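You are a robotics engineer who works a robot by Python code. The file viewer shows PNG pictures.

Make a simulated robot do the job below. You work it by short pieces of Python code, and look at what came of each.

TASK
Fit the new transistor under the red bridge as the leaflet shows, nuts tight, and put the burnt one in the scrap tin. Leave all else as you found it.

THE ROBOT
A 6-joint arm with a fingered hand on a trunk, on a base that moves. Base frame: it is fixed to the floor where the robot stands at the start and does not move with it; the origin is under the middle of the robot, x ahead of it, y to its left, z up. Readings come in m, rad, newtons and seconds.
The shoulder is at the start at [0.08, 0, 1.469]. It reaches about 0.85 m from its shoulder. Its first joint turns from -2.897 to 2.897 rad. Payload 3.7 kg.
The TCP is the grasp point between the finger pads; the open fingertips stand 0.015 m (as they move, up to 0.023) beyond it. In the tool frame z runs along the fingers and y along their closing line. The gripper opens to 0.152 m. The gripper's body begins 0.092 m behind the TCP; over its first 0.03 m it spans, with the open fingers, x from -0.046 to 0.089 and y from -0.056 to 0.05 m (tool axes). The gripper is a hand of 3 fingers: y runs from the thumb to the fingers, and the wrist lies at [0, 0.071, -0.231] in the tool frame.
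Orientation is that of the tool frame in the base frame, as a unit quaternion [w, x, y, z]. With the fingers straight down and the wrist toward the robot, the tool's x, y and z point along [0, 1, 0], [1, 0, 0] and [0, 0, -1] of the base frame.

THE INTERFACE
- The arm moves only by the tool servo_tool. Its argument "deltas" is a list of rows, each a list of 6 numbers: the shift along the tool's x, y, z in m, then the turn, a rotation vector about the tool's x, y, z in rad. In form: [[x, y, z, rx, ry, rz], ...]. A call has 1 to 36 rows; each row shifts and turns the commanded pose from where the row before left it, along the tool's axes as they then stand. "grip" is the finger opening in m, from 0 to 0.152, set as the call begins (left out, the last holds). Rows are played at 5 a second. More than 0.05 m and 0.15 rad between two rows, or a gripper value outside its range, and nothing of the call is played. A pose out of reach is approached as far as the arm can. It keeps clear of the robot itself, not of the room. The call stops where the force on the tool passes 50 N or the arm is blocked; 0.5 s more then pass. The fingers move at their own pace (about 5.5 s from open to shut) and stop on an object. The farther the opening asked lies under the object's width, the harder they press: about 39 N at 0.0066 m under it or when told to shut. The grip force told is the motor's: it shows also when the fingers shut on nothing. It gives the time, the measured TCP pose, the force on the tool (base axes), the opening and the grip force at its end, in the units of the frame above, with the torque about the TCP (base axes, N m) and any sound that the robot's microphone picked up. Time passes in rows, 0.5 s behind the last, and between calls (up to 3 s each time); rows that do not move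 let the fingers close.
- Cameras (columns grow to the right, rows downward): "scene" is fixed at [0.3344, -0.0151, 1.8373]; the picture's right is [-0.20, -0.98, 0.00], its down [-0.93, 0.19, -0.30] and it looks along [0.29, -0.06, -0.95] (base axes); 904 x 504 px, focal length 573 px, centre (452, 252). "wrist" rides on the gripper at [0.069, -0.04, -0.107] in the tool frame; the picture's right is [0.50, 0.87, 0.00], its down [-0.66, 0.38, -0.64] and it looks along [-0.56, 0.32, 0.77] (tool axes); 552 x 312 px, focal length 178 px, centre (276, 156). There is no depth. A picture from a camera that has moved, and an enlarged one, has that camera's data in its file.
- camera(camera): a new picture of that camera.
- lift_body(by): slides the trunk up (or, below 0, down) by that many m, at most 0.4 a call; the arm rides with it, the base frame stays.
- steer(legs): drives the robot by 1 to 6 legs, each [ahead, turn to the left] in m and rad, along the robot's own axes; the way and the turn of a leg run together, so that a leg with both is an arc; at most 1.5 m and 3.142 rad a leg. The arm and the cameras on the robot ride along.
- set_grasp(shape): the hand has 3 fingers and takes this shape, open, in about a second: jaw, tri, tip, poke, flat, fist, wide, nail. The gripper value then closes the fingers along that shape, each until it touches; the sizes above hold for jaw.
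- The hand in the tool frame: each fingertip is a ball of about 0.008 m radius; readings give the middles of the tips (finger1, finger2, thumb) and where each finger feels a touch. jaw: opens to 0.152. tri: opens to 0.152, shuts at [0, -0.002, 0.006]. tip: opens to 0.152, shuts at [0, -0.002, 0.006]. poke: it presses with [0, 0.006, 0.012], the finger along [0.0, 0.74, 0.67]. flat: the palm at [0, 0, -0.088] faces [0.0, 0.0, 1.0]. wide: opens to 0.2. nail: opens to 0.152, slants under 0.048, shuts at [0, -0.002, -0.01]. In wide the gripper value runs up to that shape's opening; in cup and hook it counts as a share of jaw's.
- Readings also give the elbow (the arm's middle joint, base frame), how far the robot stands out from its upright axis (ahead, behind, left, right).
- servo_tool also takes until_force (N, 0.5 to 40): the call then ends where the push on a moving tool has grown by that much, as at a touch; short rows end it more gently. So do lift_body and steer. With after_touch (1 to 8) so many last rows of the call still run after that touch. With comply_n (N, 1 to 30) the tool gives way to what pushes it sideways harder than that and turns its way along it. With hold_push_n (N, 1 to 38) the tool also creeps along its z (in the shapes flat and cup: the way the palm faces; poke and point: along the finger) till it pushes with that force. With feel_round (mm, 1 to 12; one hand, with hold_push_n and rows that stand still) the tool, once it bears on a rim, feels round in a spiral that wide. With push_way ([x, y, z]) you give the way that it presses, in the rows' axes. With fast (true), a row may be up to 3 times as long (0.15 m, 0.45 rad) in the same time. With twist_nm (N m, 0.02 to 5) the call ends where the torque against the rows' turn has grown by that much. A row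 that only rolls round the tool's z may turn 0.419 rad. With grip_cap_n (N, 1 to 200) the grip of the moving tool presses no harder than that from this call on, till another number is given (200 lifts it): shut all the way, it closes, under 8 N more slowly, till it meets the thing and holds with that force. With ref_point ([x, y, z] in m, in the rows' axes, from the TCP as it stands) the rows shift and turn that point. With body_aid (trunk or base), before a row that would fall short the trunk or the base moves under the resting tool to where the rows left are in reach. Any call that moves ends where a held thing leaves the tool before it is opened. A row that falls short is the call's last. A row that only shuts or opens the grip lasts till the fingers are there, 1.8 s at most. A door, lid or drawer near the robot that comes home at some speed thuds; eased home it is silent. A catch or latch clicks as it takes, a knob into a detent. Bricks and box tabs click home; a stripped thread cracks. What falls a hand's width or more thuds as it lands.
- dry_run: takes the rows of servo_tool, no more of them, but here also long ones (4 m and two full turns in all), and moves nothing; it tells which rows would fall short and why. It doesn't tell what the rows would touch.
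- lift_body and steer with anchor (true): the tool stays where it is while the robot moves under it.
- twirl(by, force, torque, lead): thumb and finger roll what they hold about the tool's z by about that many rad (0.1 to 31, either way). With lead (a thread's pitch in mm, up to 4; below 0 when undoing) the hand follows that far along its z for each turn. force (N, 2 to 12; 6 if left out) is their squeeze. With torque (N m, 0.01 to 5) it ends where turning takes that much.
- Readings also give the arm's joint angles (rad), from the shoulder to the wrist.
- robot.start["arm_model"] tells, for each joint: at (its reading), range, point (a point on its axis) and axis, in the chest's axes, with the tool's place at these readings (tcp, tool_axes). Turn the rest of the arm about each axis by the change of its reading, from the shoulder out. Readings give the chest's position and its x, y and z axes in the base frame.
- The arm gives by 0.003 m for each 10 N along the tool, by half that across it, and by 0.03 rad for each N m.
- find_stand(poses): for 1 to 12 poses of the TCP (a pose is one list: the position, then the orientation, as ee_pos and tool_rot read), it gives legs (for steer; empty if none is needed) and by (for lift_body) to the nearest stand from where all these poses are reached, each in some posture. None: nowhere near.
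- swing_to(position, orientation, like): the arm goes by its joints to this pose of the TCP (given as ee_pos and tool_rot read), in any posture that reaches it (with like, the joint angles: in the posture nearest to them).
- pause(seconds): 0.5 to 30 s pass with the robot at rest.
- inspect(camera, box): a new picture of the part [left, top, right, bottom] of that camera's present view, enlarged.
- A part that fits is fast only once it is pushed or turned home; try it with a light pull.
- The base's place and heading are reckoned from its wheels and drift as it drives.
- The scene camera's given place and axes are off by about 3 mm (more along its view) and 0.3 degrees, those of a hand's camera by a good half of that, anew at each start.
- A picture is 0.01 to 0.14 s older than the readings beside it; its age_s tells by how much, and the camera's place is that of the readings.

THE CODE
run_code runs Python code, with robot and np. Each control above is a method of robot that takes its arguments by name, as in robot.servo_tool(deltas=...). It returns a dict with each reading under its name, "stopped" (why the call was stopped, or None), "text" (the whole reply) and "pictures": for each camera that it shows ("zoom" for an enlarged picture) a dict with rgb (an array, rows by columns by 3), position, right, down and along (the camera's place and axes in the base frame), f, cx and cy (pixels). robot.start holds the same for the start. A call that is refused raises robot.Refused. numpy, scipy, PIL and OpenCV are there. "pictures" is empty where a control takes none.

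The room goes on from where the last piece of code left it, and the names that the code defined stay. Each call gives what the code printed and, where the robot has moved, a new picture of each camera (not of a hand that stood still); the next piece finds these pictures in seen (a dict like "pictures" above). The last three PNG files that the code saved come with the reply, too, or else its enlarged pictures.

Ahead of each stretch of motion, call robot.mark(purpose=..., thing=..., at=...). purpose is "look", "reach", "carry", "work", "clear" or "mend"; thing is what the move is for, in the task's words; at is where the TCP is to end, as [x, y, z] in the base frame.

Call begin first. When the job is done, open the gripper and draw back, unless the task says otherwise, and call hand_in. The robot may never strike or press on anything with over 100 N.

Request:
begin()

```text
The code runs in /workdir/runs/start0.
t: 0.0
ee_pos: [0.3289, -0.0059, 0.7974]
tool_rot: [0.0, 0.707, 0.707, 0.0]
wrist_force: [0.3, 0.0, -0.4]
ft_torque: [0.02, -0.01, -0.01]
width: 0.1518
finger_force: 0.0
shape: jaw
fingertips: [[0.0731, 0.042, 0.0056], [-0.0728, 0.0424, 0.0073], [0.0004, -0.0838, 0.0058]]
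joint angles: [0.021, 0.129, 0.0, 1.161, -0.014, -1.986, -0.021]
elbow: [0.1592, -0.0009, 1.1353]
trunk travel left (down, up): [-0.83, 0.01]
robot x, y, heading: [-0.0055, 0.0023, -0.004]
stands out: [0.452, 0.268, 0.304, 0.304]
chest position: [-0.0, 0.0005, 1.4685]
chest axes: [[1.0, 0.0, 0.0], [0.0, 1.0, 0.0], [0.0, 0.0, 1.0]]
at 0 s; pictures: scene, wrist
```

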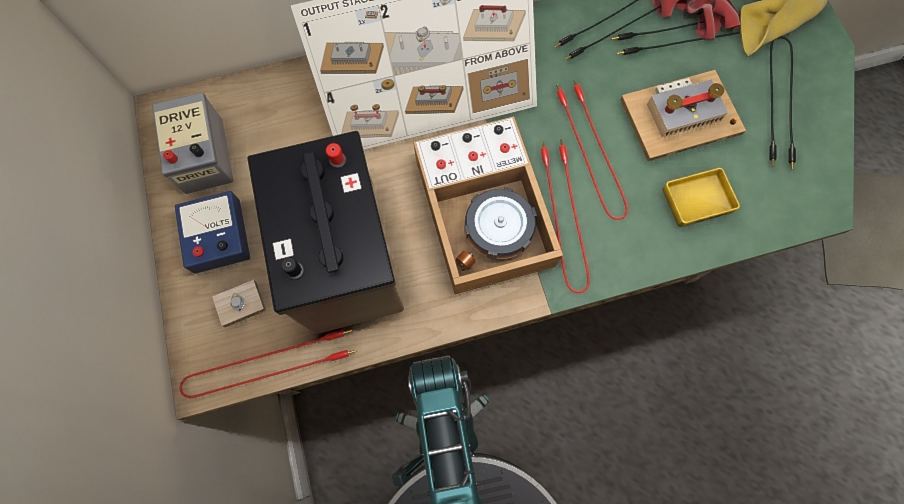

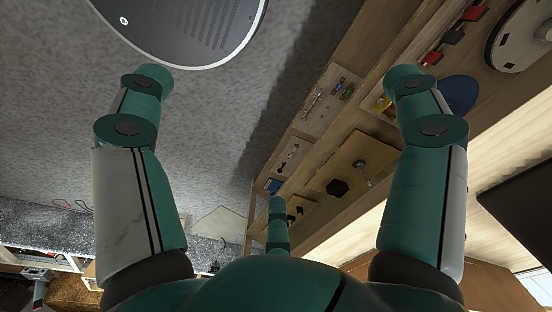

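```python
from PIL import Image
import cv2
print(robot.start.keys())
print(robot.start['arm_model'])
def zoom(cam, box, name):
    r = robot.inspect(camera=cam, box=box)
    p = r['pictures']['zoom']
    Image.fromarray(p['rgb']).save(name)
    print(p['rgb'].shape, {k:v for k,v in p.items() if k!='rgb'})
    return p
z1=zoom('scene',[285,0,545,150],'a.png')
z2=zoom('scene',[610,60,760,165],'b.png')
z3=zoom('scene',[195,270,285,335],'c.png')
```

```text
dict_keys(['stopped', 'text', 't', 'ee_pos', 'tool_rot', 'wrist_force', 'ft_torque', 'width', 'finger_force', 'shape', 'fingertips', 'joint angles', 'elbow', 'trunk travel left (down, up)', 'robot x, y, heading', 'stands out', 'chest position', 'chest axes', 'pictures', 'arm_model'])
{'at': [0.02042, 0.12898, 0.0, 1.16047, -0.01361, -1.98671, -0.02059], 'range': [[-2.86234, 2.86234], [-1.15192, 2.16421], [0.0, 0.0], [0.03491, 2.56563], [-2.86234, 2.86234], [-2.00713, 0.95993], [-3.00197, 3.00197]], 'point': [[0.08, 0.0, 0.0983], [0.08, 0.0, 0.0001], [0.0932, -0.0003, -0.1015], [0.1586, -0.0016, -0.3339], [0.2293, -0.003, -0.3908], [0.4003, -0.0065, -0.4402], [0.3553, -0.0065, -0.4939]], 'axis': [[0.0, 0.0, -1.0], [-0.0203, -0.9998, 0.0], [0.0, 0.0, 0.0], [-0.0203, -0.9998, 0.0], [0.9605, -0.0195, -0.2776], [-0.0166, -0.9998, 0.0131], [-0.6422, 0.0006, -0.7665]], 'slides': [False, False, False, False, False, False, False], 'tcp': [0.3297, -0.0064, -0.6709], 'tool_axes': [[0.0008, 1.0, 0.0002], [1.0, -0.0008, 0.0007], [0.0007, 0.0002, -1.0]]}
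(504, 904, 3) {'position': array([ 0.3344, -0.0151,  1.8373]), 'right': array([-0.2015, -0.9795,  0.    ]), 'down': array([-0.9343,  0.1922, -0.3001]), 'along': array([ 0.2939, -0.0605, -0.9539]), 'f': 1926.3, 'cx': 576.3, 'cy': 846.7, 'age_s': 0.097}
(504, 904, 3) {'position': array([ 0.3344, -0.0151,  1.8373]), 'right': array([-0.2015, -0.9795,  0.    ]), 'down': array([-0.9343,  0.1922, -0.3001]), 'along': array([ 0.2939, -0.0605, -0.9539]), 'f': 2751.9, 'cx': -666.4, 'cy': 921.6, 'age_s': 0.097}
(504, 904, 3) {'position': array([ 0.3344, -0.0151,  1.8373]), 'right': array([-0.2015, -0.9795,  0.    ]), 'down': array([-0.9343,  0.1922, -0.3001]), 'along': array([ 0.2939, -0.0605, -0.9539]), 'f': 4445.4, 'cx': 2095.8, 'cy': -139.6, 'age_s': 0.097}
at 0 s; pictures: a.png, b.png, c.png
```

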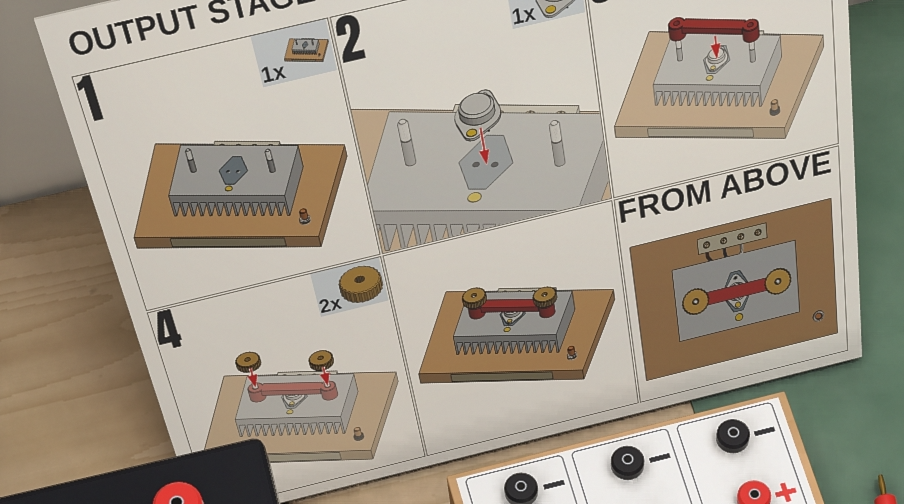

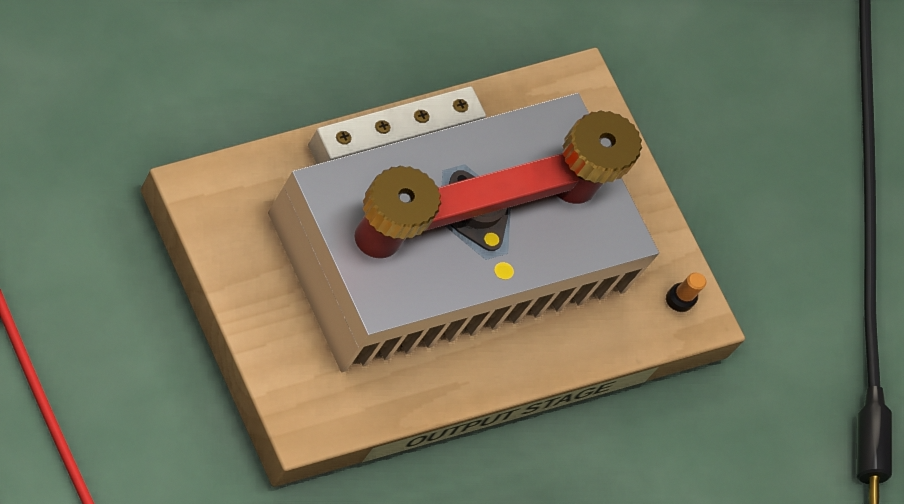

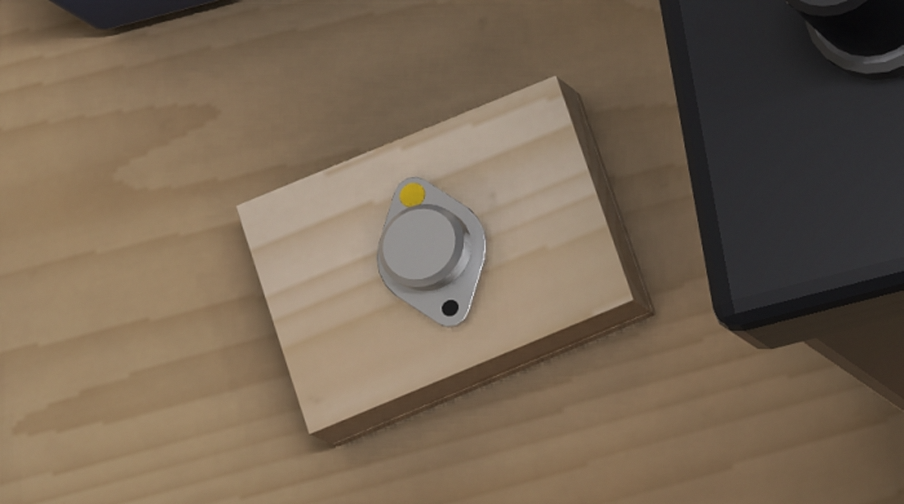

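```python
z4=zoom('scene',[380,0,470,75],'a.png')
z5=zoom('scene',[455,0,545,115],'b.png')
z6=zoom('scene',[645,155,760,235],'c.png')
```

```text
(504, 904, 3) {'position': array([ 0.3344, -0.0151,  1.8373]), 'right': array([-0.2015, -0.9795,  0.    ]), 'down': array([-0.9343,  0.1922, -0.3001]), 'along': array([ 0.2939, -0.0605, -0.9539]), 'f': 3852.7, 'cx': 633.4, 'cy': 1693.4, 'age_s': 0.097}
(504, 904, 3) {'position': array([ 0.3344, -0.0151,  1.8373]), 'right': array([-0.2015, -0.9795,  0.    ]), 'down': array([-0.9343,  0.1922, -0.3001]), 'along': array([ 0.2939, -0.0605, -0.9539]), 'f': 2512.6, 'cx': 241.6, 'cy': 1104.4, 'age_s': 0.097}
(504, 904, 3) {'position': array([ 0.3344, -0.0151,  1.8373]), 'right': array([-0.2015, -0.9795,  0.    ]), 'down': array([-0.9343,  0.1922, -0.3001]), 'along': array([ 0.2939, -0.0605, -0.9539]), 'f': 3611.9, 'cx': -1126.1, 'cy': 611.1, 'age_s': 0.097}
at 0 s; pictures: a.png, b.png, c.png
```

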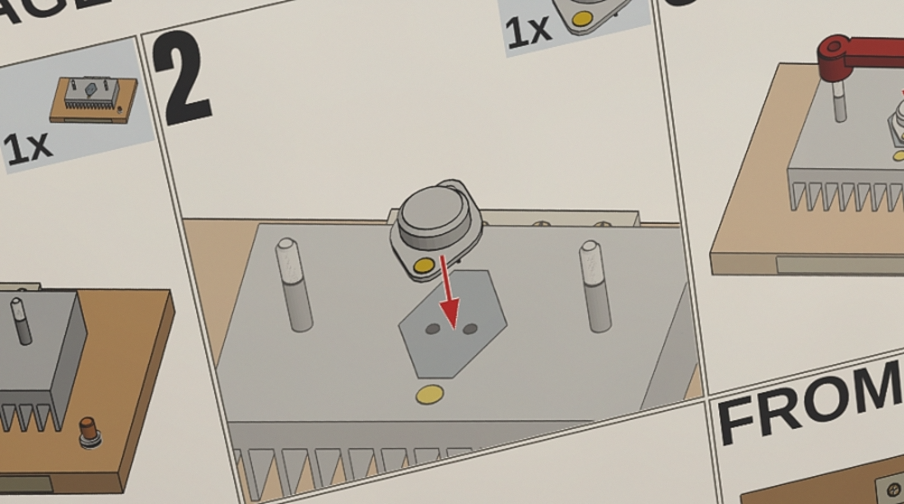

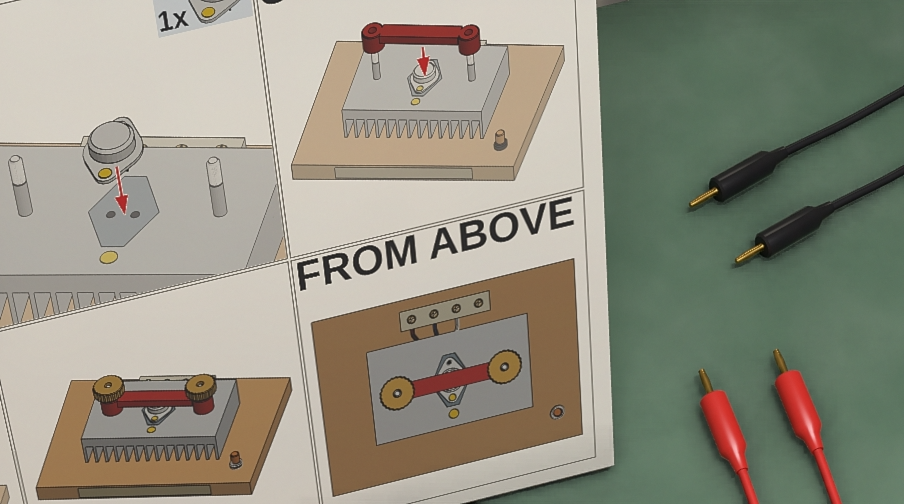

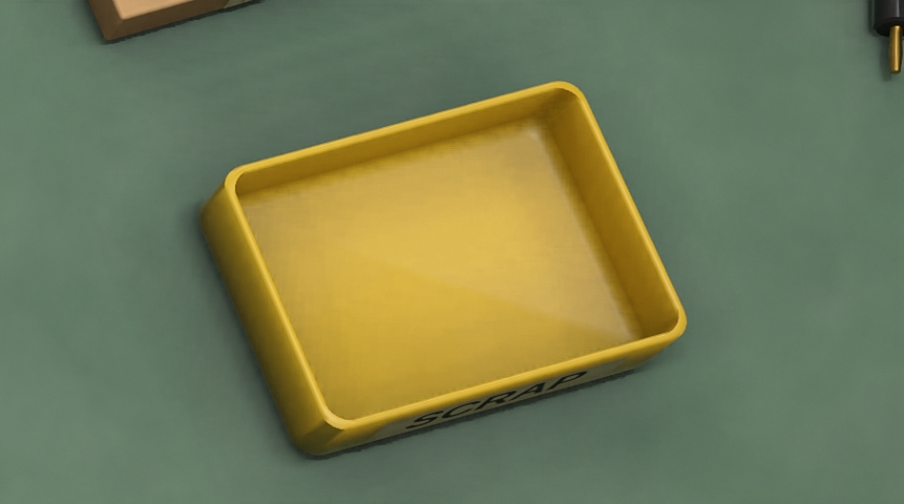

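```python
np.set_printoptions(precision=4, suppress=True, linewidth=150)
S0=robot.start['pictures']['scene']; W0=robot.start['pictures']['wrist']
for p in (S0,W0): print({k:v for k,v in p.items() if k!='rgb'})
def ray(p,u,v):
    d=np.array(p['along'])+np.array(p['right'])*(u-p['cx'])/p['f']+np.array(p['down'])*(v-p['cy'])/p['f']
    return np.array(p['position']), d/np.linalg.norm(d)
def atz(p,u,v,z):
    o,d=ray(p,u,v); return o+d*(z-o[2])/d[2]
def proj(p,X):
    X=np.array(X)-np.array(p['position']); a=X@np.array(p['along'])
    return np.stack([p['cx']+p['f']*(X@np.array(p['right']))/a, p['cy']+p['f']*(X@np.array(p['down']))/a],-1)
def tri(obs):
    A=np.zeros((3,3));b=np.zeros(3)
    for p,u,v in obs:
        o,d=ray(p,u,v);M=np.eye(3)-np.outer(d,d);A+=M;b+=M@o
    X=np.linalg.solve(A,b)
    return X,[float(np.linalg.norm(np.cross(X-ray(p,u,v)[0],ray(p,u,v)[1]))) for p,u,v in obs]
w1=zoom('wrist',[276,156,552,312],'a.png')
w2=zoom('wrist',[276,0,552,156],'b.png')
Image.fromarray(W0['rgb']).resize((1656,936),Image.LANCZOS).save('c.png')
```

```text
{'position': array([ 0.3344, -0.0151,  1.8373]), 'right': array([-0.2015, -0.9795,  0.    ]), 'down': array([-0.9343,  0.1922, -0.3001]), 'along': array([ 0.2939, -0.0605, -0.9539]), 'f': 573.3, 'cx': 452.0, 'cy': 252.0, 'age_s': 0.097}
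{'position': array([0.2912, 0.0632, 0.9072]), 'right': array([0.8665, 0.4991, 0.0013]), 'down': array([ 0.3806, -0.6625,  0.6453]), 'along': array([ 0.323 , -0.5586, -0.7641]), 'f': 178.3, 'cx': 276.0, 'cy': 156.0, 'age_s': 0.073}
(312, 552, 3) {'position': array([0.2912, 0.0632, 0.9072]), 'right': array([0.8665, 0.4991, 0.0013]), 'down': array([ 0.3806, -0.6625,  0.6453]), 'along': array([ 0.323 , -0.5586, -0.7641]), 'f': 356.5, 'cx': 0.0, 'cy': 0.0, 'age_s': 0.073}
(312, 552, 3) {'position': array([0.2912, 0.0632, 0.9072]), 'right': array([0.8665, 0.4991, 0.0013]), 'down': array([ 0.3806, -0.6625,  0.6453]), 'along': array([ 0.323 , -0.5586, -0.7641]), 'f': 356.5, 'cx': 0.0, 'cy': 312.0, 'age_s': 0.073}
at 0 s; pictures: a.png, b.png, c.png
```

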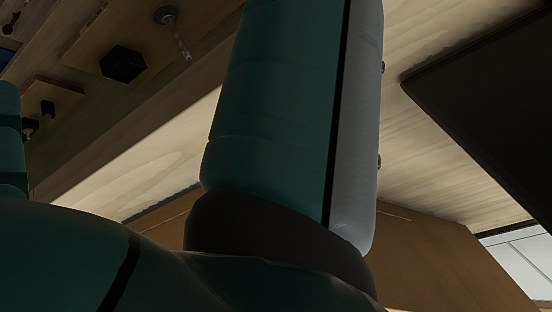

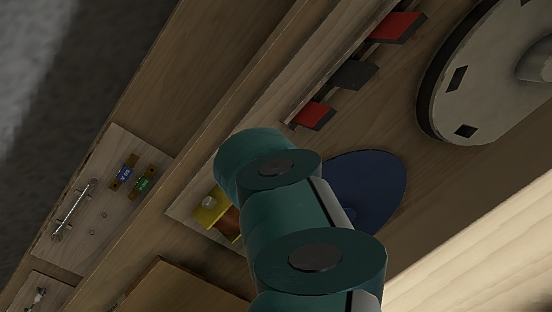

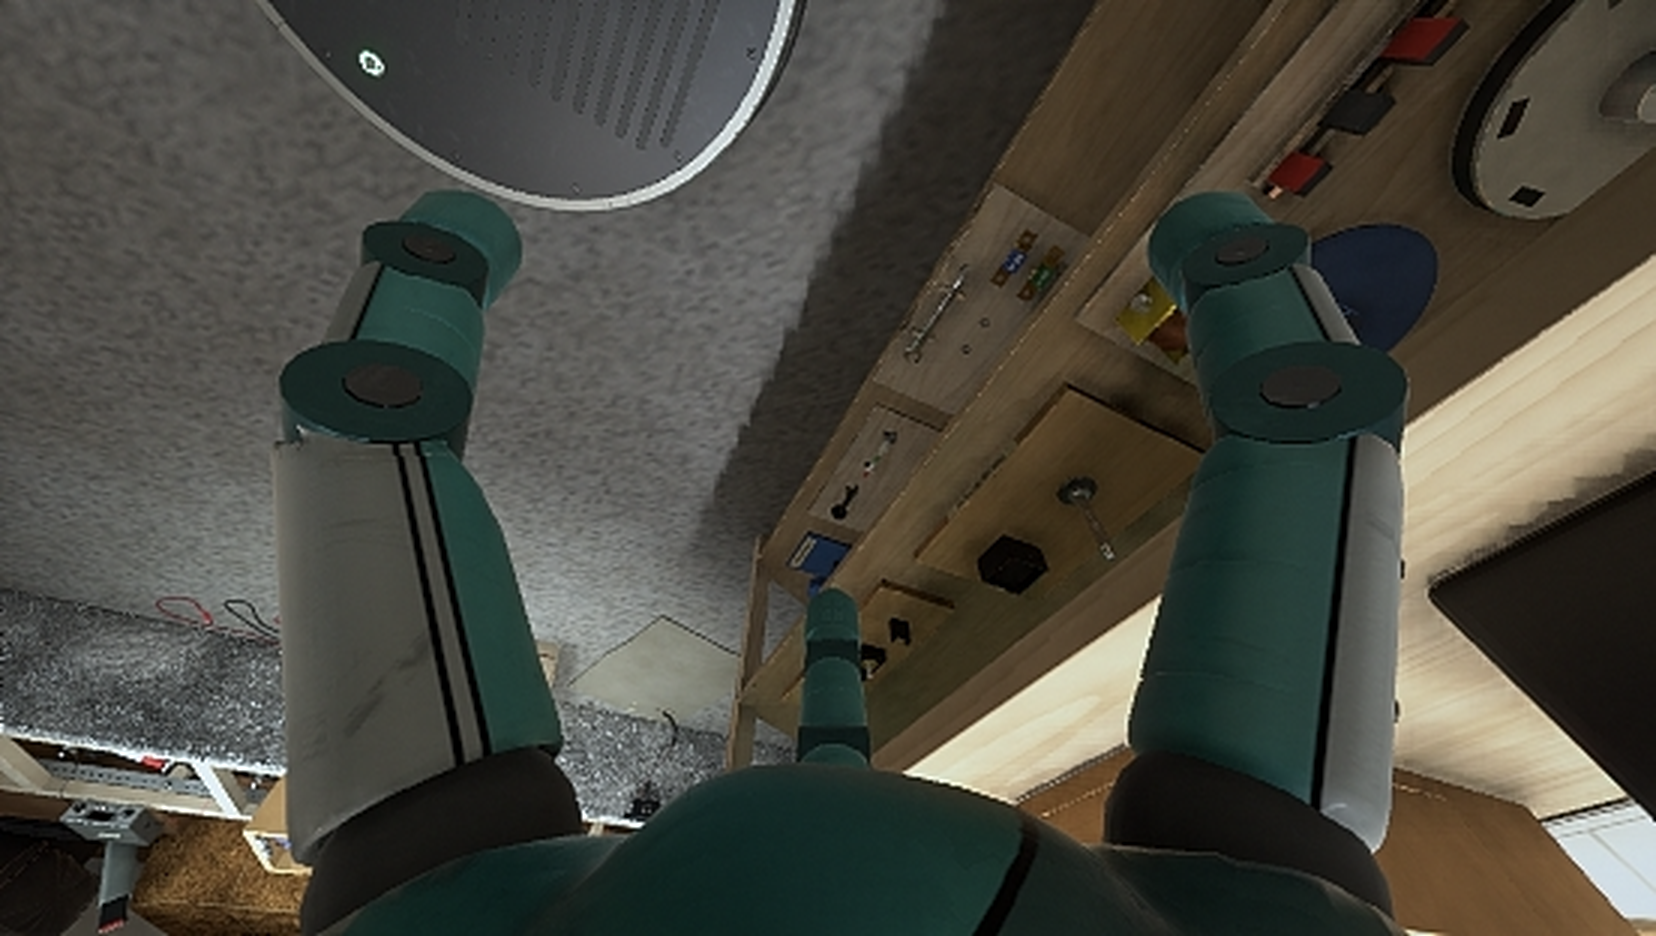

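```python
X,e=tri([(S0,403,311),(w1,400,79)]);print(X,e)
zt=X[2]
for n,(u,v) in dict(fl=(178,420),fr=(853,230),mid=(551,314),blk=(237,303),tin=(701,197),brd1=(648,160),brd2=(746,133),brd0=(621,97)).items():
    print(n,atz(S0,u,v,zt))
for n,(u,v) in dict(e1=(30,190),e2=(222,85)).items():
    print(n,atz(w1,u,v,zt))
z7=zoom('scene',[655,75,735,130],'a.png')
z8=zoom('scene',[350,270,450,340],'b.png')
```

```text
[0.5646 0.0326 0.7842] [0.001759030111376964, 0.0017590301113769508]
fl [0.4521 0.4539 0.7842]
fr [ 0.5454 -0.8566  0.7842]
mid [ 0.5032 -0.2381  0.7842]
blk [0.6419 0.3328 0.7842]
tin [ 0.6714 -0.5893  0.7842]
brd1 [ 0.7703 -0.5107  0.7842]
brd2 [ 0.7885 -0.727   0.7842]
brd0 [ 0.9222 -0.4992  0.7842]
e1 [ 0.4665 -0.1915  0.7842]
e2 [ 0.4836 -0.0187  0.7842]
(504, 904, 3) {'position': array([ 0.3344, -0.0151,  1.8373]), 'right': array([-0.2015, -0.9795,  0.    ]), 'down': array([-0.9343,  0.1922, -0.3001]), 'along': array([ 0.2939, -0.0605, -0.9539]), 'f': 5253.7, 'cx': -1774.8, 'cy': 1622.0, 'age_s': 0.097}
(504, 904, 3) {'position': array([ 0.3344, -0.0151,  1.8373]), 'right': array([-0.2015, -0.9795,  0.    ]), 'down': array([-0.9343,  0.1922, -0.3001]), 'along': array([ 0.2939, -0.0605, -0.9539]), 'f': 4127.9, 'cx': 826.4, 'cy': -129.6, 'age_s': 0.097}
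at 0 s; pictures: a.png, b.png
```

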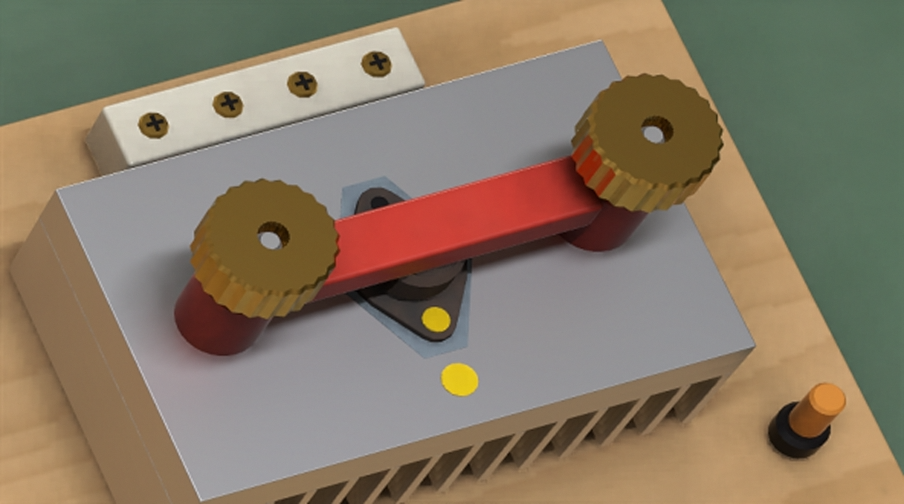

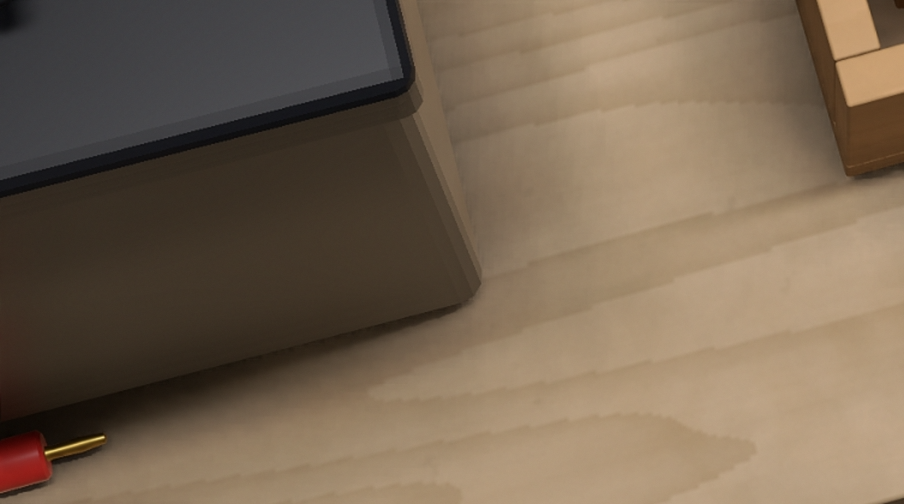

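```python
def height(p,bot,top,z0):
    B=atz(p,*bot,z0); o,d=ray(p,*top)
    t=((B-o)[:2]@d[:2])/(d[:2]@d[:2]); return B,o+t*d
zt=0.785
B,T=height(z2,(275,488),(282,471),zt+0.001);print('board',B,T); zb=T[2]
B,T=height(z2,(344,371),(368,334),zb);print('sink',B,T); zs=T[2]
for uv in [(368,334),(658,254),(579,94),(293,171)]: print(atz(z2,*uv,zs))
print('nutL',height(z7,(221,312),(273,235),zs)); print('nutR',height(z7,(599,209),(656,129),zs))
print('dot',atz(z7,460,379,zs),'tdot',atz(z7,436,319,zs+0.002))
print('block',height(z3,(331,447),(309,433),zt),height(z3,(654,314),(633,299),zt))
print('tin',height(z6,(312,456),(338,428),zt))
print('batt',height(z8,(474,296),(410,88),zt))
def ortho(p,z,x0,x1,y0,y1,res):
    xs=np.arange(x1,x0,-res);ys=np.arange(y1,y0,-res)
    Y,Xg=np.meshgrid(ys,xs);P=np.stack([Xg,Y,np.full_like(Xg,z)],-1)
    uv=proj(p,P).astype(np.float32)
    return cv2.remap(p['rgb'],uv[...,0]-0.5,uv[...,1]-0.5,cv2.INTER_CUBIC)
im=ortho(S0,zt,0.3,1.2,-1.0,0.6,0.0012).copy()
for x in np.arange(0.3,1.2,0.1):
    r=int((1.2-x)/0.0012);cv2.line(im,(0,r),(im.shape[1],r),(255,255,255),1);cv2.putText(im,'%.1f'%x,(0,r),0,0.5,(255,255,0))
for y in np.arange(-1,0.6,0.1):
    c=int((0.6-y)/0.0012);cv2.line(im,(c,0),(c,im.shape[0]),(255,255,255),1);cv2.putText(im,'%.1f'%y,(c,12),0,0.5,(255,255,0))
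Image.fromarray(im).save('a.png')
print('skirting',atz(S0,290,400,0),atz(S0,308,498,0))
for z in (0.2,0.25,0.3,0.35):
    print(z,[atz(S0,*uv,z)[:2] for uv in [(395,497),(480,455),(555,500)]],[atz(W0,*uv,z)[:2] for uv in [(88,0),(195,70),(263,10)]])
```

```text
board [ 0.766  -0.5089  0.786 ] [ 0.7673 -0.5078  0.7996]
sink [ 0.8067 -0.5475  0.7996] [ 0.8073 -0.547   0.8297]
[ 0.8073 -0.547   0.8297]
[ 0.8188 -0.6767  0.8297]
[ 0.8987 -0.6703  0.8297]
[ 0.8872 -0.5401  0.8297]
nutL (array([ 0.8505, -0.5659,  0.8297]), array([ 0.8505, -0.5659,  0.8602]))
nutR (array([ 0.8584, -0.6552,  0.8297]), array([ 0.8591, -0.6547,  0.8597]))
dot [ 0.8242 -0.6115  0.8297] tdot [ 0.8384 -0.6101  0.8317]
block (array([0.5998, 0.3596, 0.785 ]), array([0.6005, 0.3591, 0.7997])) (array([0.6165, 0.2808, 0.785 ]), array([0.6167, 0.2806, 0.8016]))
tin (array([ 0.6182, -0.5281,  0.785 ]), array([ 0.6191, -0.5276,  0.8078]))
batt (array([0.5639, 0.0308, 0.785 ]), array([0.5646, 0.027 , 0.9949]))
skirting [0.5297 0.4586 0.    ] [0.2387 0.4397 0.    ]
0.2 [array([0.2053, 0.165 ]), array([ 0.2622, -0.0773]), array([ 0.1131, -0.2468])] [array([-0.1999, -0.2054]), array([ 0.1241, -0.243 ]), array([0.2628, 0.0345])]
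0.25 [array([0.2092, 0.1595]), array([ 0.2644, -0.0754]), array([ 0.1199, -0.2397])] [array([-0.1652, -0.1864]), array([ 0.1359, -0.2213]), array([0.2648, 0.0365])]
0.3 [array([0.2132, 0.154 ]), array([ 0.2666, -0.0735]), array([ 0.1266, -0.2326])] [array([-0.1305, -0.1674]), array([ 0.1477, -0.1997]), array([0.2669, 0.0385])]
0.35 [array([0.2171, 0.1485]), array([ 0.2688, -0.0716]), array([ 0.1334, -0.2255])] [array([-0.0957, -0.1484]), array([ 0.1595, -0.178 ]), array([0.2689, 0.0406])]
at 0 s; pictures: a.png
```

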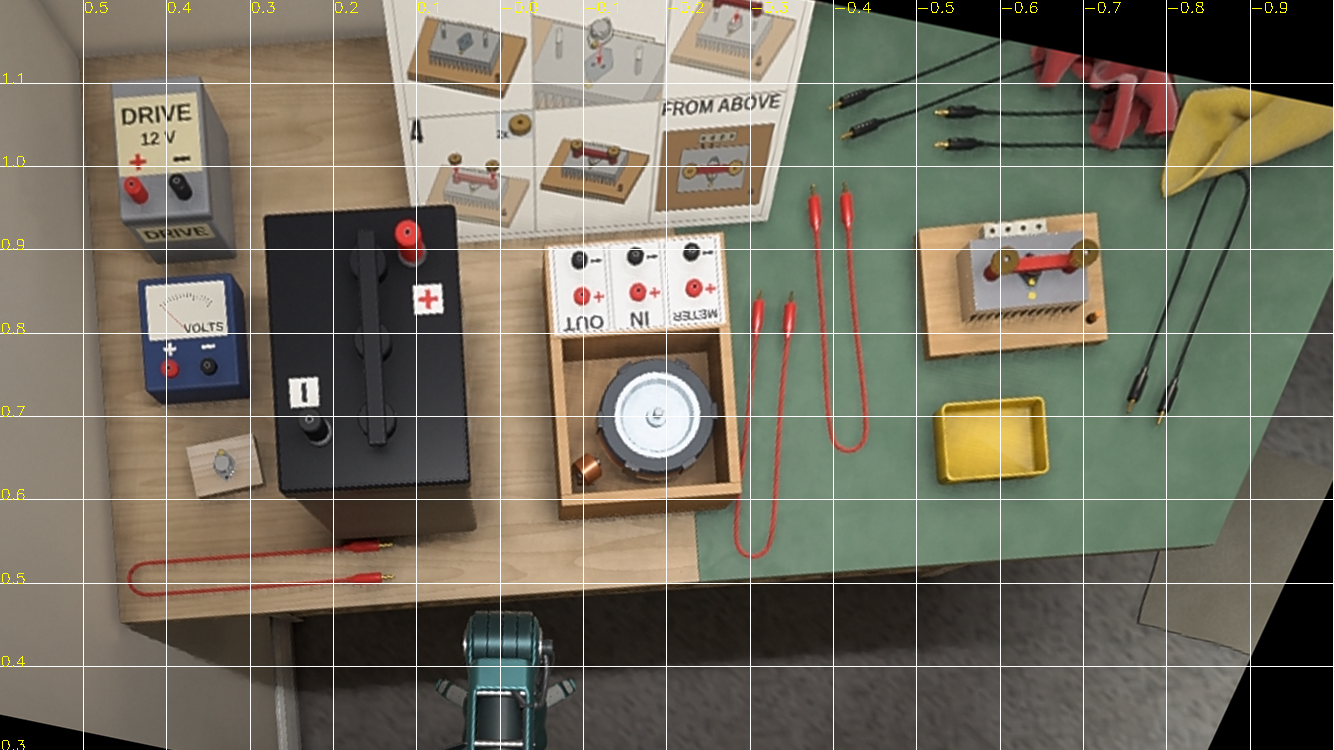

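```python
from scipy.spatial.transform import Rotation as Rot
from scipy.optimize import least_squares
AM=robot.start['arm_model']; q0=np.array(AM['at']); RNG=np.array(AM['range']); PT=np.array(AM['point']); AX=np.array(AM['axis'])
def fk(q):
    R=np.eye(3);t=np.zeros(3);pts=[]
    for i in range(7):
        pts.append(R@PT[i]+t)
        if i==2: continue
        Ri=Rot.from_rotvec(AX[i]/np.linalg.norm(AX[i])*(q[i]-q0[i])).as_matrix()
        t=R@(PT[i]-Ri@PT[i])+t;R=R@Ri
    return R@np.array(AM['tcp'])+t,R@np.array(AM['tool_axes']).T,np.array(pts)
def Rdown(yaw_deg):
    a=np.radians(yaw_deg);y=np.array([np.cos(a),np.sin(a),0]);z=np.array([0,0,-1.]);return np.stack([np.cross(y,z),y,z],1)
def Rz(a): return Rot.from_euler('z',a).as_matrix()
def quat(R): q=Rot.from_matrix(R).as_quat();return [float(q[3]),float(q[0]),float(q[1]),float(q[2])]
def mat(q): return Rot.from_quat([q[1],q[2],q[3],q[0]]).as_matrix()
IDX=[0,1,3,4,5,6]
def ik(P,R,base,cz,seeds=None):
    Rb=Rz(base[2]);p=Rb.T@(np.array(P)-[base[0],base[1],cz]);Rt=Rb.T@R
    def f(x):
        q=np.zeros(7);q[IDX]=x;pp,RR,_=fk(q)
        return np.r_[pp-p,0.3*Rot.from_matrix(RR.T@Rt).as_rotvec()]
    out=[]
    az=-np.arctan2(p[1],p[0]-0.08)
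    if seeds is None: seeds=[[az,0.7,1.0,a,b,c] for a,b,c in [(0,-1.2,0),(0,-1,2.5),(0,-1,-2.5),(1,-1,1.5),(-1,-1,-1.5),(1,-1,-1.5),(-1,-1,1.5),(2.5,0.6,0),(-2.5,0.6,0)]]
    for s in seeds:
        s=np.clip(s,RNG[IDX,0]+1e-3,RNG[IDX,1]-1e-3)
        r=least_squares(f,s,bounds=(RNG[IDX,0],RNG[IDX,1]),max_nfev=40)
        if r.cost<1e-7 and not any(np.abs(r.x-o).max()<0.02 for o in out): out.append(r.x)
    return out
C=np.array([0.8546,-0.6105,0.84])
for yaw in (185,125,245,5,95,275):
    poses=[list(map(float,p))+quat(Rdown(yaw)) for p in ([0.8505,-0.566,0.86],[0.8587,-0.655,0.86],[0.8587,-0.655,0.92],[0.67,-0.585,0.81],[0.73,-0.47,0.80])]
    try: print(yaw,robot.find_stand(poses=poses)['text'])
    except Exception as e: print(yaw,e)
for yaw in range(5,365,30):
    print(yaw,[np.round(s,2) for s in ik(C,Rdown(yaw),(0.21,-0.50,-0.6),1.25)])
```

```text
185 legs: [[0.0, -0.983], [0.5408, 0.0], [0.0, 0.983]]
by: -0.2
125 legs: [[0.0, -0.983], [0.5408, 0.0], [0.0, 0.983]]
by: -0.2
245 legs: [[0.0, -1.107], [0.6708, 0.0], [0.0, 1.107]]
by: -0.2
5 legs: None
by: None
95 legs: [[0.0, -0.983], [0.5408, 0.0], [0.0, 0.983]]
by: -0.2
275 legs: [[0.0, -1.19], [0.8078, 0.0], [0.0, 0.929]]
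by: -0.2
5 []
35 []
65 []
95 [array([-0.61,  1.03,  0.55, -0.7 , -1.52, -1.63])]
125 [array([-0.59,  0.83,  0.97, -0.56, -1.38, -2.21])]
155 [array([-0.53,  0.74,  1.15, -0.25, -1.24, -2.77])]
185 [array([-0.46,  0.73,  1.17,  0.15, -1.22,  2.91])]
215 [array([-0.4 ,  0.8 ,  1.03,  0.5 , -1.34,  2.34])]
245 [array([-0.37,  0.96,  0.69,  0.68, -1.51,  1.78])]
275 []
305 []
335 []
at 0 s; pictures: scene, wrist
```

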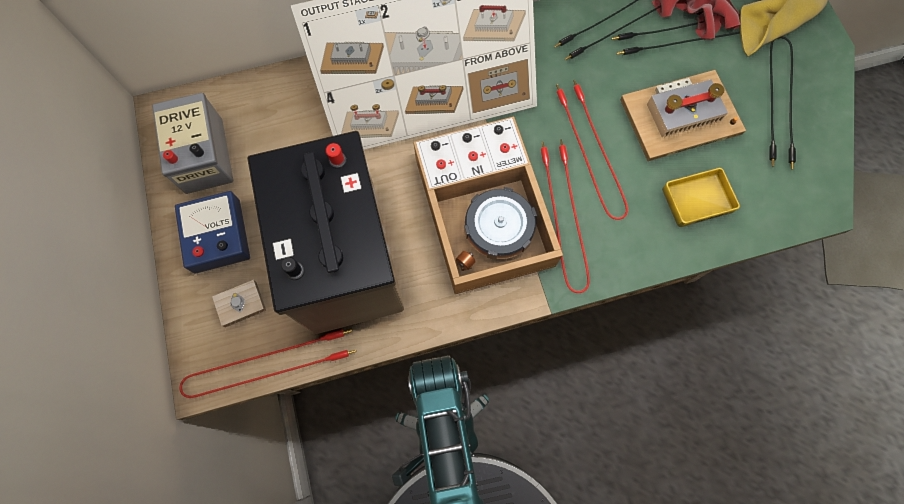

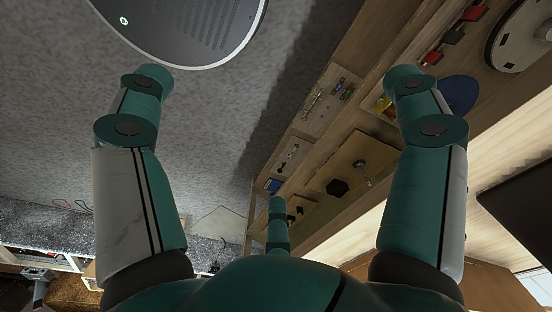

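```python
def edge_x(y): return 0.4521+(0.4539-y)*0.0712
F=atz(W0,760/3,535/3,0);print(F,F[0]-edge_x(F[1]))
for z in (0.03,0.06,0.1,0.15): 
    P=atz(W0,1100/3,0,z);Q=atz(W0,880/3,375/3,z);print(z,P,P[0]-edge_x(P[1]),Q,Q[0]-edge_x(Q[1]))
for z in (0.35,0.4,0.45): 
    P=atz(W0,1280/3,0,z);print(z,P,P[0]-edge_x(P[1]))
zoom('wrist',[200,150,320,270],'a.png')
cur=dict(robot.start)
def pose(): return np.array(cur['ee_pos']),mat(cur['tool_rot'])
def rows_from(P0,R0,wps):
    rows=[]
    for P,R in wps:
        rows.append([float(v) for v in np.r_[R0.T@(np.array(P)-P0),Rot.from_matrix(R0.T@R).as_rotvec()]]);P0,R0=np.array(P),R
    return rows
P0,R0=pose()
wps=[]
for s in np.linspace(0,1,13)[1:]:
    wps.append((np.array([0.329+0.08*s*s,-0.006+0.05*s*s,0.797+0.36*s]),Rdown(-115*s)))
print(robot.dry_run(deltas=rows_from(P0,R0,wps))['text'])
for P,R in wps[::2]+wps[-1:]:
    so=ik(P,R,(0,0,0),1.4685)
    for s in so:
        q=np.zeros(7);q[IDX]=s;print(P,np.round(s,2),fk(q)[2][5]+[0,0,1.4685])
```

```text
[ 0.637  -0.8727 -0.    ] 0.09046195645396993
0.03 [0.5756 0.2447 0.03  ] 0.10864512797659354 [ 0.6327 -0.3322  0.03  ] 0.12459770722903707
0.06 [0.5659 0.2385 0.06  ] 0.0984753958296512 [ 0.621  -0.3186  0.06  ] 0.11388240123625193
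0.1 [0.5529 0.2303 0.1   ] 0.08491575296706161 [ 0.6054 -0.3006  0.1   ] 0.09959532657920511
0.15 [0.5367 0.2199 0.15  ] 0.06796619938882426 [ 0.586  -0.2781  0.15  ] 0.08173648325789651
0.35 [0.5943 0.249  0.35  ] 0.12763029188764458
0.4 [0.5671 0.2324 0.4   ] 0.09924298644187596
0.45 [0.5399 0.2157 0.45  ] 0.0708556809961074
(312, 552, 3) {'position': array([0.2912, 0.0632, 0.9072]), 'right': array([0.8665, 0.4991, 0.0013]), 'down': array([ 0.3806, -0.6625,  0.6453]), 'along': array([ 0.323 , -0.5586, -0.7641]), 'f': 463.5, 'cx': 317.6, 'cy': 15.6, 'age_s': 0.073}
would fall short: row 1, 2, 3, 4, 5, 6, 7, 8, 9, 10, 11, 12 (row 1: joint 5 at its end (1 is at the shoulder); short by 0.024 m and 0.122 rad; no clear posture reaches the last pose from here; it does with the base -0.2 m ahead and 0.0 to the left; it does with the tool turned by [0.244, -0.105, 0.0] rad about the base axes; with body_aid the robot looks for a place from which the rows are in reach)
fingertips at the last pose, as now bent (base frame): [[0.458, -0.026, 1.152], [0.326, 0.036, 1.152], [0.445, 0.12, 1.152]]
at 0 s; pictures: scene, wrist, a.png
```

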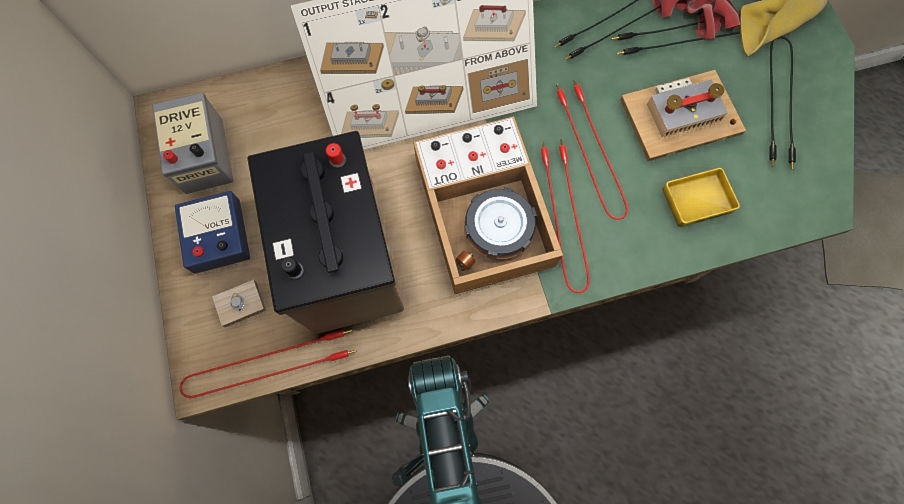

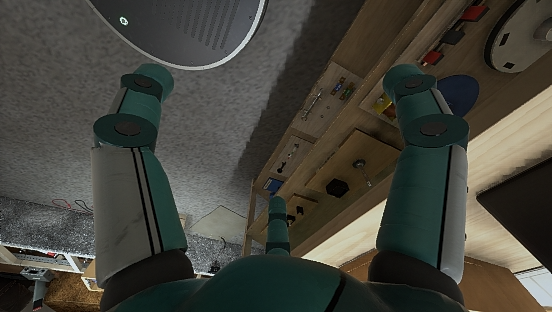

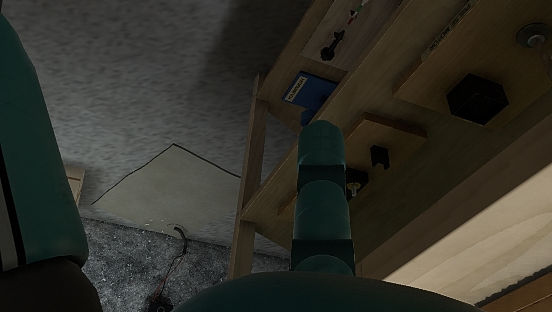

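```python
bA=(0.21,-0.445,np.radians(-50))
for cz in (1.22,1.27):
  for n,P,yaw in [('nutL',[0.8505,-0.566,0.86],200),('nutR',[0.8587,-0.655,0.86],200),('nutRup',[0.8587,-0.655,0.93],200),('bridge',C,185),('tin',[0.665,-0.585,0.80],195),('parkL',[0.73,-0.475,0.80],200),('parkR',[0.735,-0.70,0.80],200),('parkB',[0.63,-0.745,0.81],185)]:
    print(cz,n,[np.round(s,2) for s in ik(P,Rdown(yaw),bA,cz,seeds=[[-0.6,0.7,1.1,0.2,-1.2,2.7]])])
for cz in (1.22,1.27,1.35):
  for yaw in (5,20,35):
    print(cz,yaw,[np.round(s,2) for z in (0.81,0.87) for s in ik([0.635,0.325,z],Rdown(yaw),(0.175,0.09,0.0),cz,seeds=[[-0.5,0.7,1.0,0,-1.8,0]])])
```

```text
1.22 nutL [array([-0.71,  0.83,  1.16,  0.33, -1.37,  2.67])]
1.22 nutR [array([-0.56,  0.95,  0.92,  0.42, -1.3 ,  2.48])]
1.22 nutRup [array([-0.56,  1.02,  1.02,  0.41, -1.47,  2.56])]
1.22 bridge [array([-0.66,  0.83,  1.08,  0.2 , -1.24,  2.85])]
1.22 tin [array([-0.59,  0.26,  1.97,  0.34, -1.6 ,  2.72])]
1.22 parkL [array([-0.89,  0.39,  1.75,  0.21, -1.47,  2.86])]
1.22 parkR [array([-0.38,  0.56,  1.46,  0.5 , -1.52,  2.4 ])]
1.22 parkB [array([-0.19,  0.36,  1.84,  0.47, -1.66,  2.54])]
1.27 nutL [array([-0.71,  0.79,  1.05,  0.34, -1.22,  2.62])]
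1.27 nutR [array([-0.56,  0.93,  0.77,  0.45, -1.15,  2.41])]
1.27 nutRup [array([-0.56,  0.96,  0.96,  0.42, -1.36,  2.51])]
1.27 bridge [array([-0.66,  0.81,  0.94,  0.21, -1.08,  2.81])]
1.27 tin [array([-0.59,  0.19,  1.85,  0.34, -1.43,  2.66])]
1.27 parkL [array([-0.89,  0.34,  1.63,  0.22, -1.31,  2.83])]
1.27 parkR [array([-0.38,  0.52,  1.33,  0.51, -1.37,  2.32])]
1.27 parkB [array([-0.19,  0.31,  1.73,  0.47, -1.5 ,  2.46])]
1.22 5 []
1.22 20 []
1.22 35 []
1.27 5 []
1.27 20 []
1.27 35 []
1.35 5 [array([-0.49,  0.77,  0.6 ,  0.28, -2.01,  0.44])]
1.35 20 [array([-0.53,  0.81,  0.5 ,  0.12, -2.  ,  0.19])]
1.35 35 [array([-0.56,  0.83,  0.47, -0.03, -2.  , -0.05])]
at 0 s; pictures: none, as the robot has not moved
```

```python
bA=(0.262,-0.465,np.radians(-45))
for cz in (1.34,):
  for n,P,yaw in [('nutL',[0.8505,-0.566,0.86],200),('nutR',[0.8587,-0.655,0.86],200),('nutRup',[0.8587,-0.655,0.93],200),('bridge',C,185),('tr',C,200),('tin',[0.665,-0.585,0.80],195),('parkL',[0.73,-0.475,0.80],200),('parkR',[0.735,-0.70,0.80],200),('parkB',[0.63,-0.745,0.81],185)]:
    print(cz,n,[np.round(s,2) for s in ik(P,Rdown(yaw),bA,cz,seeds=[[-0.6,0.7,1.1,0.2,-1.2,2.7]])])
for cz in (1.34,1.40,1.45):
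  for yaw in (5,20):
    print(cz,yaw,[np.round(s,2) for z in (0.81,0.85,0.88) for s in ik([0.635,0.325,z],Rdown(yaw),(0.235,0.09,0.2),cz,seeds=[[-0.5,0.7,1.0,0,-1.8,0]])])
def q7(s): q=np.zeros(7);q[IDX]=s;return q
qt=q7(ik([0.39,0.05,0.96],Rdown(235),(0,0,0),1.4685,seeds=[[0,0,2,0.3,-1.5,2.5]])[0]);print(qt)
def smooth(n): s=np.linspace(0,1,n+1)[1:];return s*s*(3-2*s)
wps=[]
for s in smooth(26):
    p,R,pts=fk(q0+(qt-q0)*s);p=p+[0,0,1.4685];R=Rot.from_matrix(R).as_matrix();wps.append((p,R))
    tips=p+np.array(cur['fingertips'])@R.T
    print(p,R[:,2],tips[:,0].max().round(3),tips[:,2].min().round(3))
rows=rows_from(*pose(),wps);print(np.linalg.norm(np.array(rows)[:,3:],axis=1).max())
print(robot.dry_run(deltas=rows)['text'])
```

```text
1.34 nutL [array([-0.64,  0.55,  1.25,  0.34, -1.18,  2.62])]
1.34 nutR [array([-0.46,  0.65,  1.05,  0.45, -1.16,  2.41])]
1.34 nutRup [array([-0.46,  0.68,  1.26,  0.42, -1.38,  2.51])]
1.34 bridge [array([-0.58,  0.56,  1.15,  0.21, -1.04,  2.81])]
1.34 tr [array([-0.55,  0.59,  1.09,  0.41, -1.11,  2.48])]
1.34 tin [array([-0.5 , -0.02,  1.85,  0.36, -1.23,  2.58])]
1.34 parkL [array([-0.85,  0.14,  1.65,  0.2 , -1.12,  2.83])]
1.34 parkR [array([-0.26,  0.32,  1.4 ,  0.54, -1.27,  2.22])]
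1.34 parkB [array([-0.02,  0.11,  1.73,  0.52, -1.36,  2.31])]
1.34 5 []
1.34 20 []
1.4 5 []
1.4 20 []
1.45 5 [array([-0.32,  0.54,  0.8 ,  0.3 , -1.97,  0.46])]
1.45 20 [array([-0.36,  0.57,  0.74,  0.15, -1.99,  0.22])]
[ 0.0294 -0.0628  0.      2.015   0.5676 -1.5283  2.2529]
[ 0.3309 -0.0068  0.7979] [ 0.0056 -0.0038 -1.    ] 0.374 0.791
[ 0.3341 -0.0078  0.7988] [ 0.0193 -0.0154 -0.9997] 0.379 0.791
[ 0.3393 -0.0094  0.8003] [ 0.0404 -0.0339 -0.9986] 0.387 0.791
[ 0.3458 -0.0115  0.8027] [ 0.0666 -0.0588 -0.996 ] 0.397 0.791
[ 0.3534 -0.0141  0.8061] [ 0.0956 -0.089  -0.9914] 0.409 0.791
[ 0.3615 -0.017   0.8105] [ 0.1249 -0.1236 -0.9844] 0.422 0.792
[ 0.3697 -0.0201  0.816 ] [ 0.1518 -0.1611 -0.9752] 0.436 0.794
[ 0.3774 -0.023   0.8226] [ 0.1739 -0.1998 -0.9643] 0.449 0.796
[ 0.3844 -0.0256  0.8302] [ 0.1895 -0.2379 -0.9526] 0.46 0.8
[ 0.3904 -0.0277  0.8386] [ 0.1973 -0.273  -0.9416] 0.47 0.806
[ 0.395  -0.0288  0.8476] [ 0.1967 -0.3031 -0.9324] 0.477 0.812
[ 0.3983 -0.0288  0.857 ] [ 0.1884 -0.3258 -0.9265] 0.482 0.82
[ 0.4003 -0.0274  0.8665] [ 0.1733 -0.3396 -0.9245] 0.484 0.829
[ 0.4012 -0.0246  0.8761] [ 0.1532 -0.3432 -0.9267] 0.483 0.839
[ 0.4011 -0.0202  0.8856] [ 0.1302 -0.336  -0.9328] 0.48 0.85
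[ 0.4004 -0.0144  0.8949] [ 0.1062 -0.3182 -0.9421] 0.475 0.862
[ 0.3992 -0.0074  0.9041] [ 0.083  -0.2908 -0.9532] 0.469 0.875
[0.3978 0.0006 0.9131] [ 0.0621 -0.2556 -0.9648] 0.463 0.887
[0.3963 0.0092 0.9218] [ 0.0443 -0.2149 -0.9756] 0.456 0.9
[0.3948 0.0179 0.9302] [ 0.0299 -0.1713 -0.9848] 0.449 0.912
[0.3935 0.0263 0.9381] [ 0.0189 -0.1277 -0.9916] 0.442 0.923
[0.3923 0.034  0.9452] [ 0.0111 -0.0868 -0.9962] 0.437 0.933
[0.3913 0.0406 0.9512] [ 0.0057 -0.0515 -0.9987] 0.435 0.942
[0.3906 0.0456 0.9559] [ 0.0024 -0.0239 -0.9997] 0.437 0.948
[0.3902 0.0489 0.9589] [ 0.0006 -0.0062 -1.    ] 0.438 0.952
[0.39 0.05 0.96] [ 0. -0. -1.] 0.438 0.953
0.13499387790338427
every row is in reach
fingertips at the last pose, as now bent (base frame): [[0.426, -0.027, 0.955], [0.307, 0.057, 0.955], [0.439, 0.118, 0.955]]
at 0 s; pictures: scene, wrist
```

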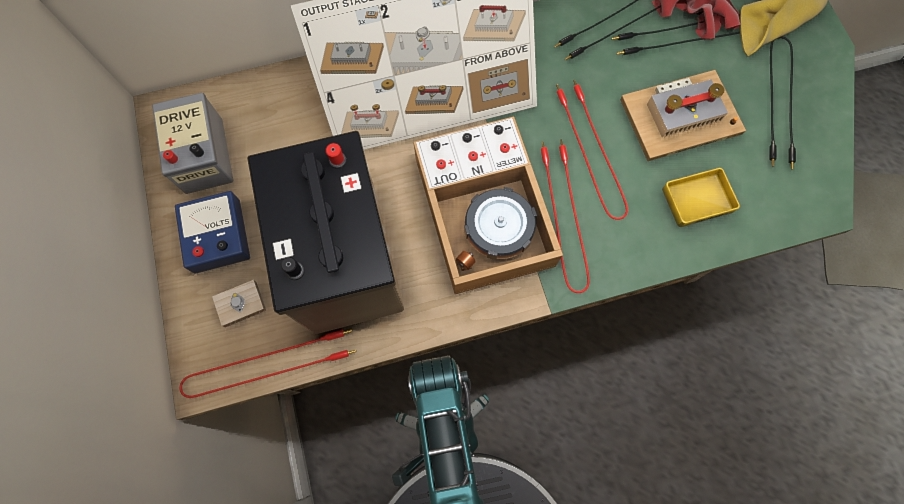

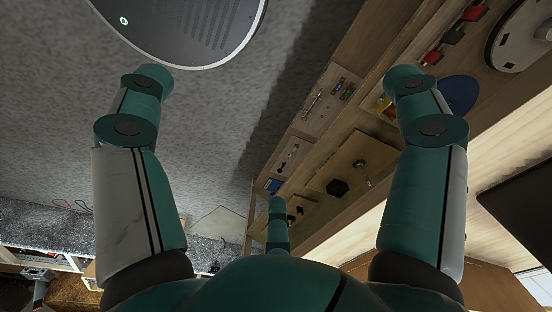

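```python
def prof(n,ramp=0.25):
    t=(np.arange(n)+0.5)/n;v=np.minimum(1,np.minimum(t,1-t)/ramp);s=np.cumsum(v);return s/s[-1]
P0,R0=pose()
wps=[(P0+np.array([0.06*s**2.5,0.056*s**2,0.163*s**1.7]),Rdown(-125*s)) for s in prof(21)]
rows=rows_from(P0,R0,wps);print(np.linalg.norm(np.array(rows)[:,3:],axis=1).max())
print(robot.dry_run(deltas=rows)['text'])
sd=q0[IDX]
for P,R in wps:
    so=ik(P,R,(0,0,0),1.4685,seeds=[sd]);print(P,np.round(so,2));sd=so[0] if so else sd
```

```text
0.13841357360982245
every row is in reach
fingertips at the last pose, as now bent (base frame): [[0.425, -0.027, 0.955], [0.306, 0.057, 0.955], [0.438, 0.118, 0.955]]
[ 0.3289 -0.0059  0.7974] [[ 0.02  0.13  1.16 -0.01 -1.99 -0.01]]
[ 0.3289 -0.0059  0.7977] [[ 0.03  0.13  1.16  0.02 -1.99  0.02]]
[ 0.3289 -0.0057  0.7986] [[ 0.04  0.12  1.17  0.05 -1.99  0.08]]
[ 0.3291 -0.0054  0.8005] [[ 0.06  0.12  1.18  0.1  -1.99  0.16]]
[ 0.3294 -0.0046  0.804 ] [[ 0.09  0.11  1.21  0.17 -2.    0.26]]
[ 0.3302 -0.0033  0.8093] [[ 0.11  0.1   1.25  0.25 -2.    0.38]]
[ 0.3313 -0.0016  0.8159] [[ 0.13  0.08  1.3   0.33 -2.    0.51]]
[0.333  0.0006 0.8236] [[ 0.15  0.06  1.35  0.4  -1.99  0.65]]
[0.3352 0.0033 0.8324] [[ 0.17  0.04  1.41  0.47 -1.97  0.78]]
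[0.3379 0.0064 0.8423] [[ 0.18  0.02  1.48  0.54 -1.95  0.93]]
[0.3413 0.0099 0.8531] [[ 0.19 -0.    1.54  0.6  -1.91  1.07]]
[0.3453 0.0139 0.8649] [[ 0.19 -0.02  1.61  0.65 -1.87  1.22]]
[0.35   0.0184 0.8775] [[ 0.18 -0.04  1.68  0.68 -1.82  1.37]]
[0.3555 0.0233 0.8911] [[ 0.17 -0.06  1.75  0.7  -1.77  1.52]]
[0.3617 0.0287 0.9055] [[ 0.15 -0.07  1.81  0.71 -1.71  1.68]]
[0.3687 0.0345 0.9208] [[ 0.12 -0.08  1.88  0.69 -1.65  1.84]]
[0.3754 0.0398 0.9345] [[ 0.09 -0.08  1.93  0.66 -1.6   1.98]]
[0.3811 0.0442 0.9456] [[ 0.07 -0.08  1.97  0.63 -1.57  2.1 ]]
[0.3853 0.0474 0.9538] [[ 0.05 -0.07  2.    0.6  -1.54  2.19]]
[0.388  0.0494 0.9587] [[ 0.03 -0.07  2.01  0.57 -1.53  2.24]]
[0.3889 0.0501 0.9604] [[ 0.03 -0.07  2.02  0.57 -1.53  2.25]]
at 0 s; pictures: scene, wrist
```

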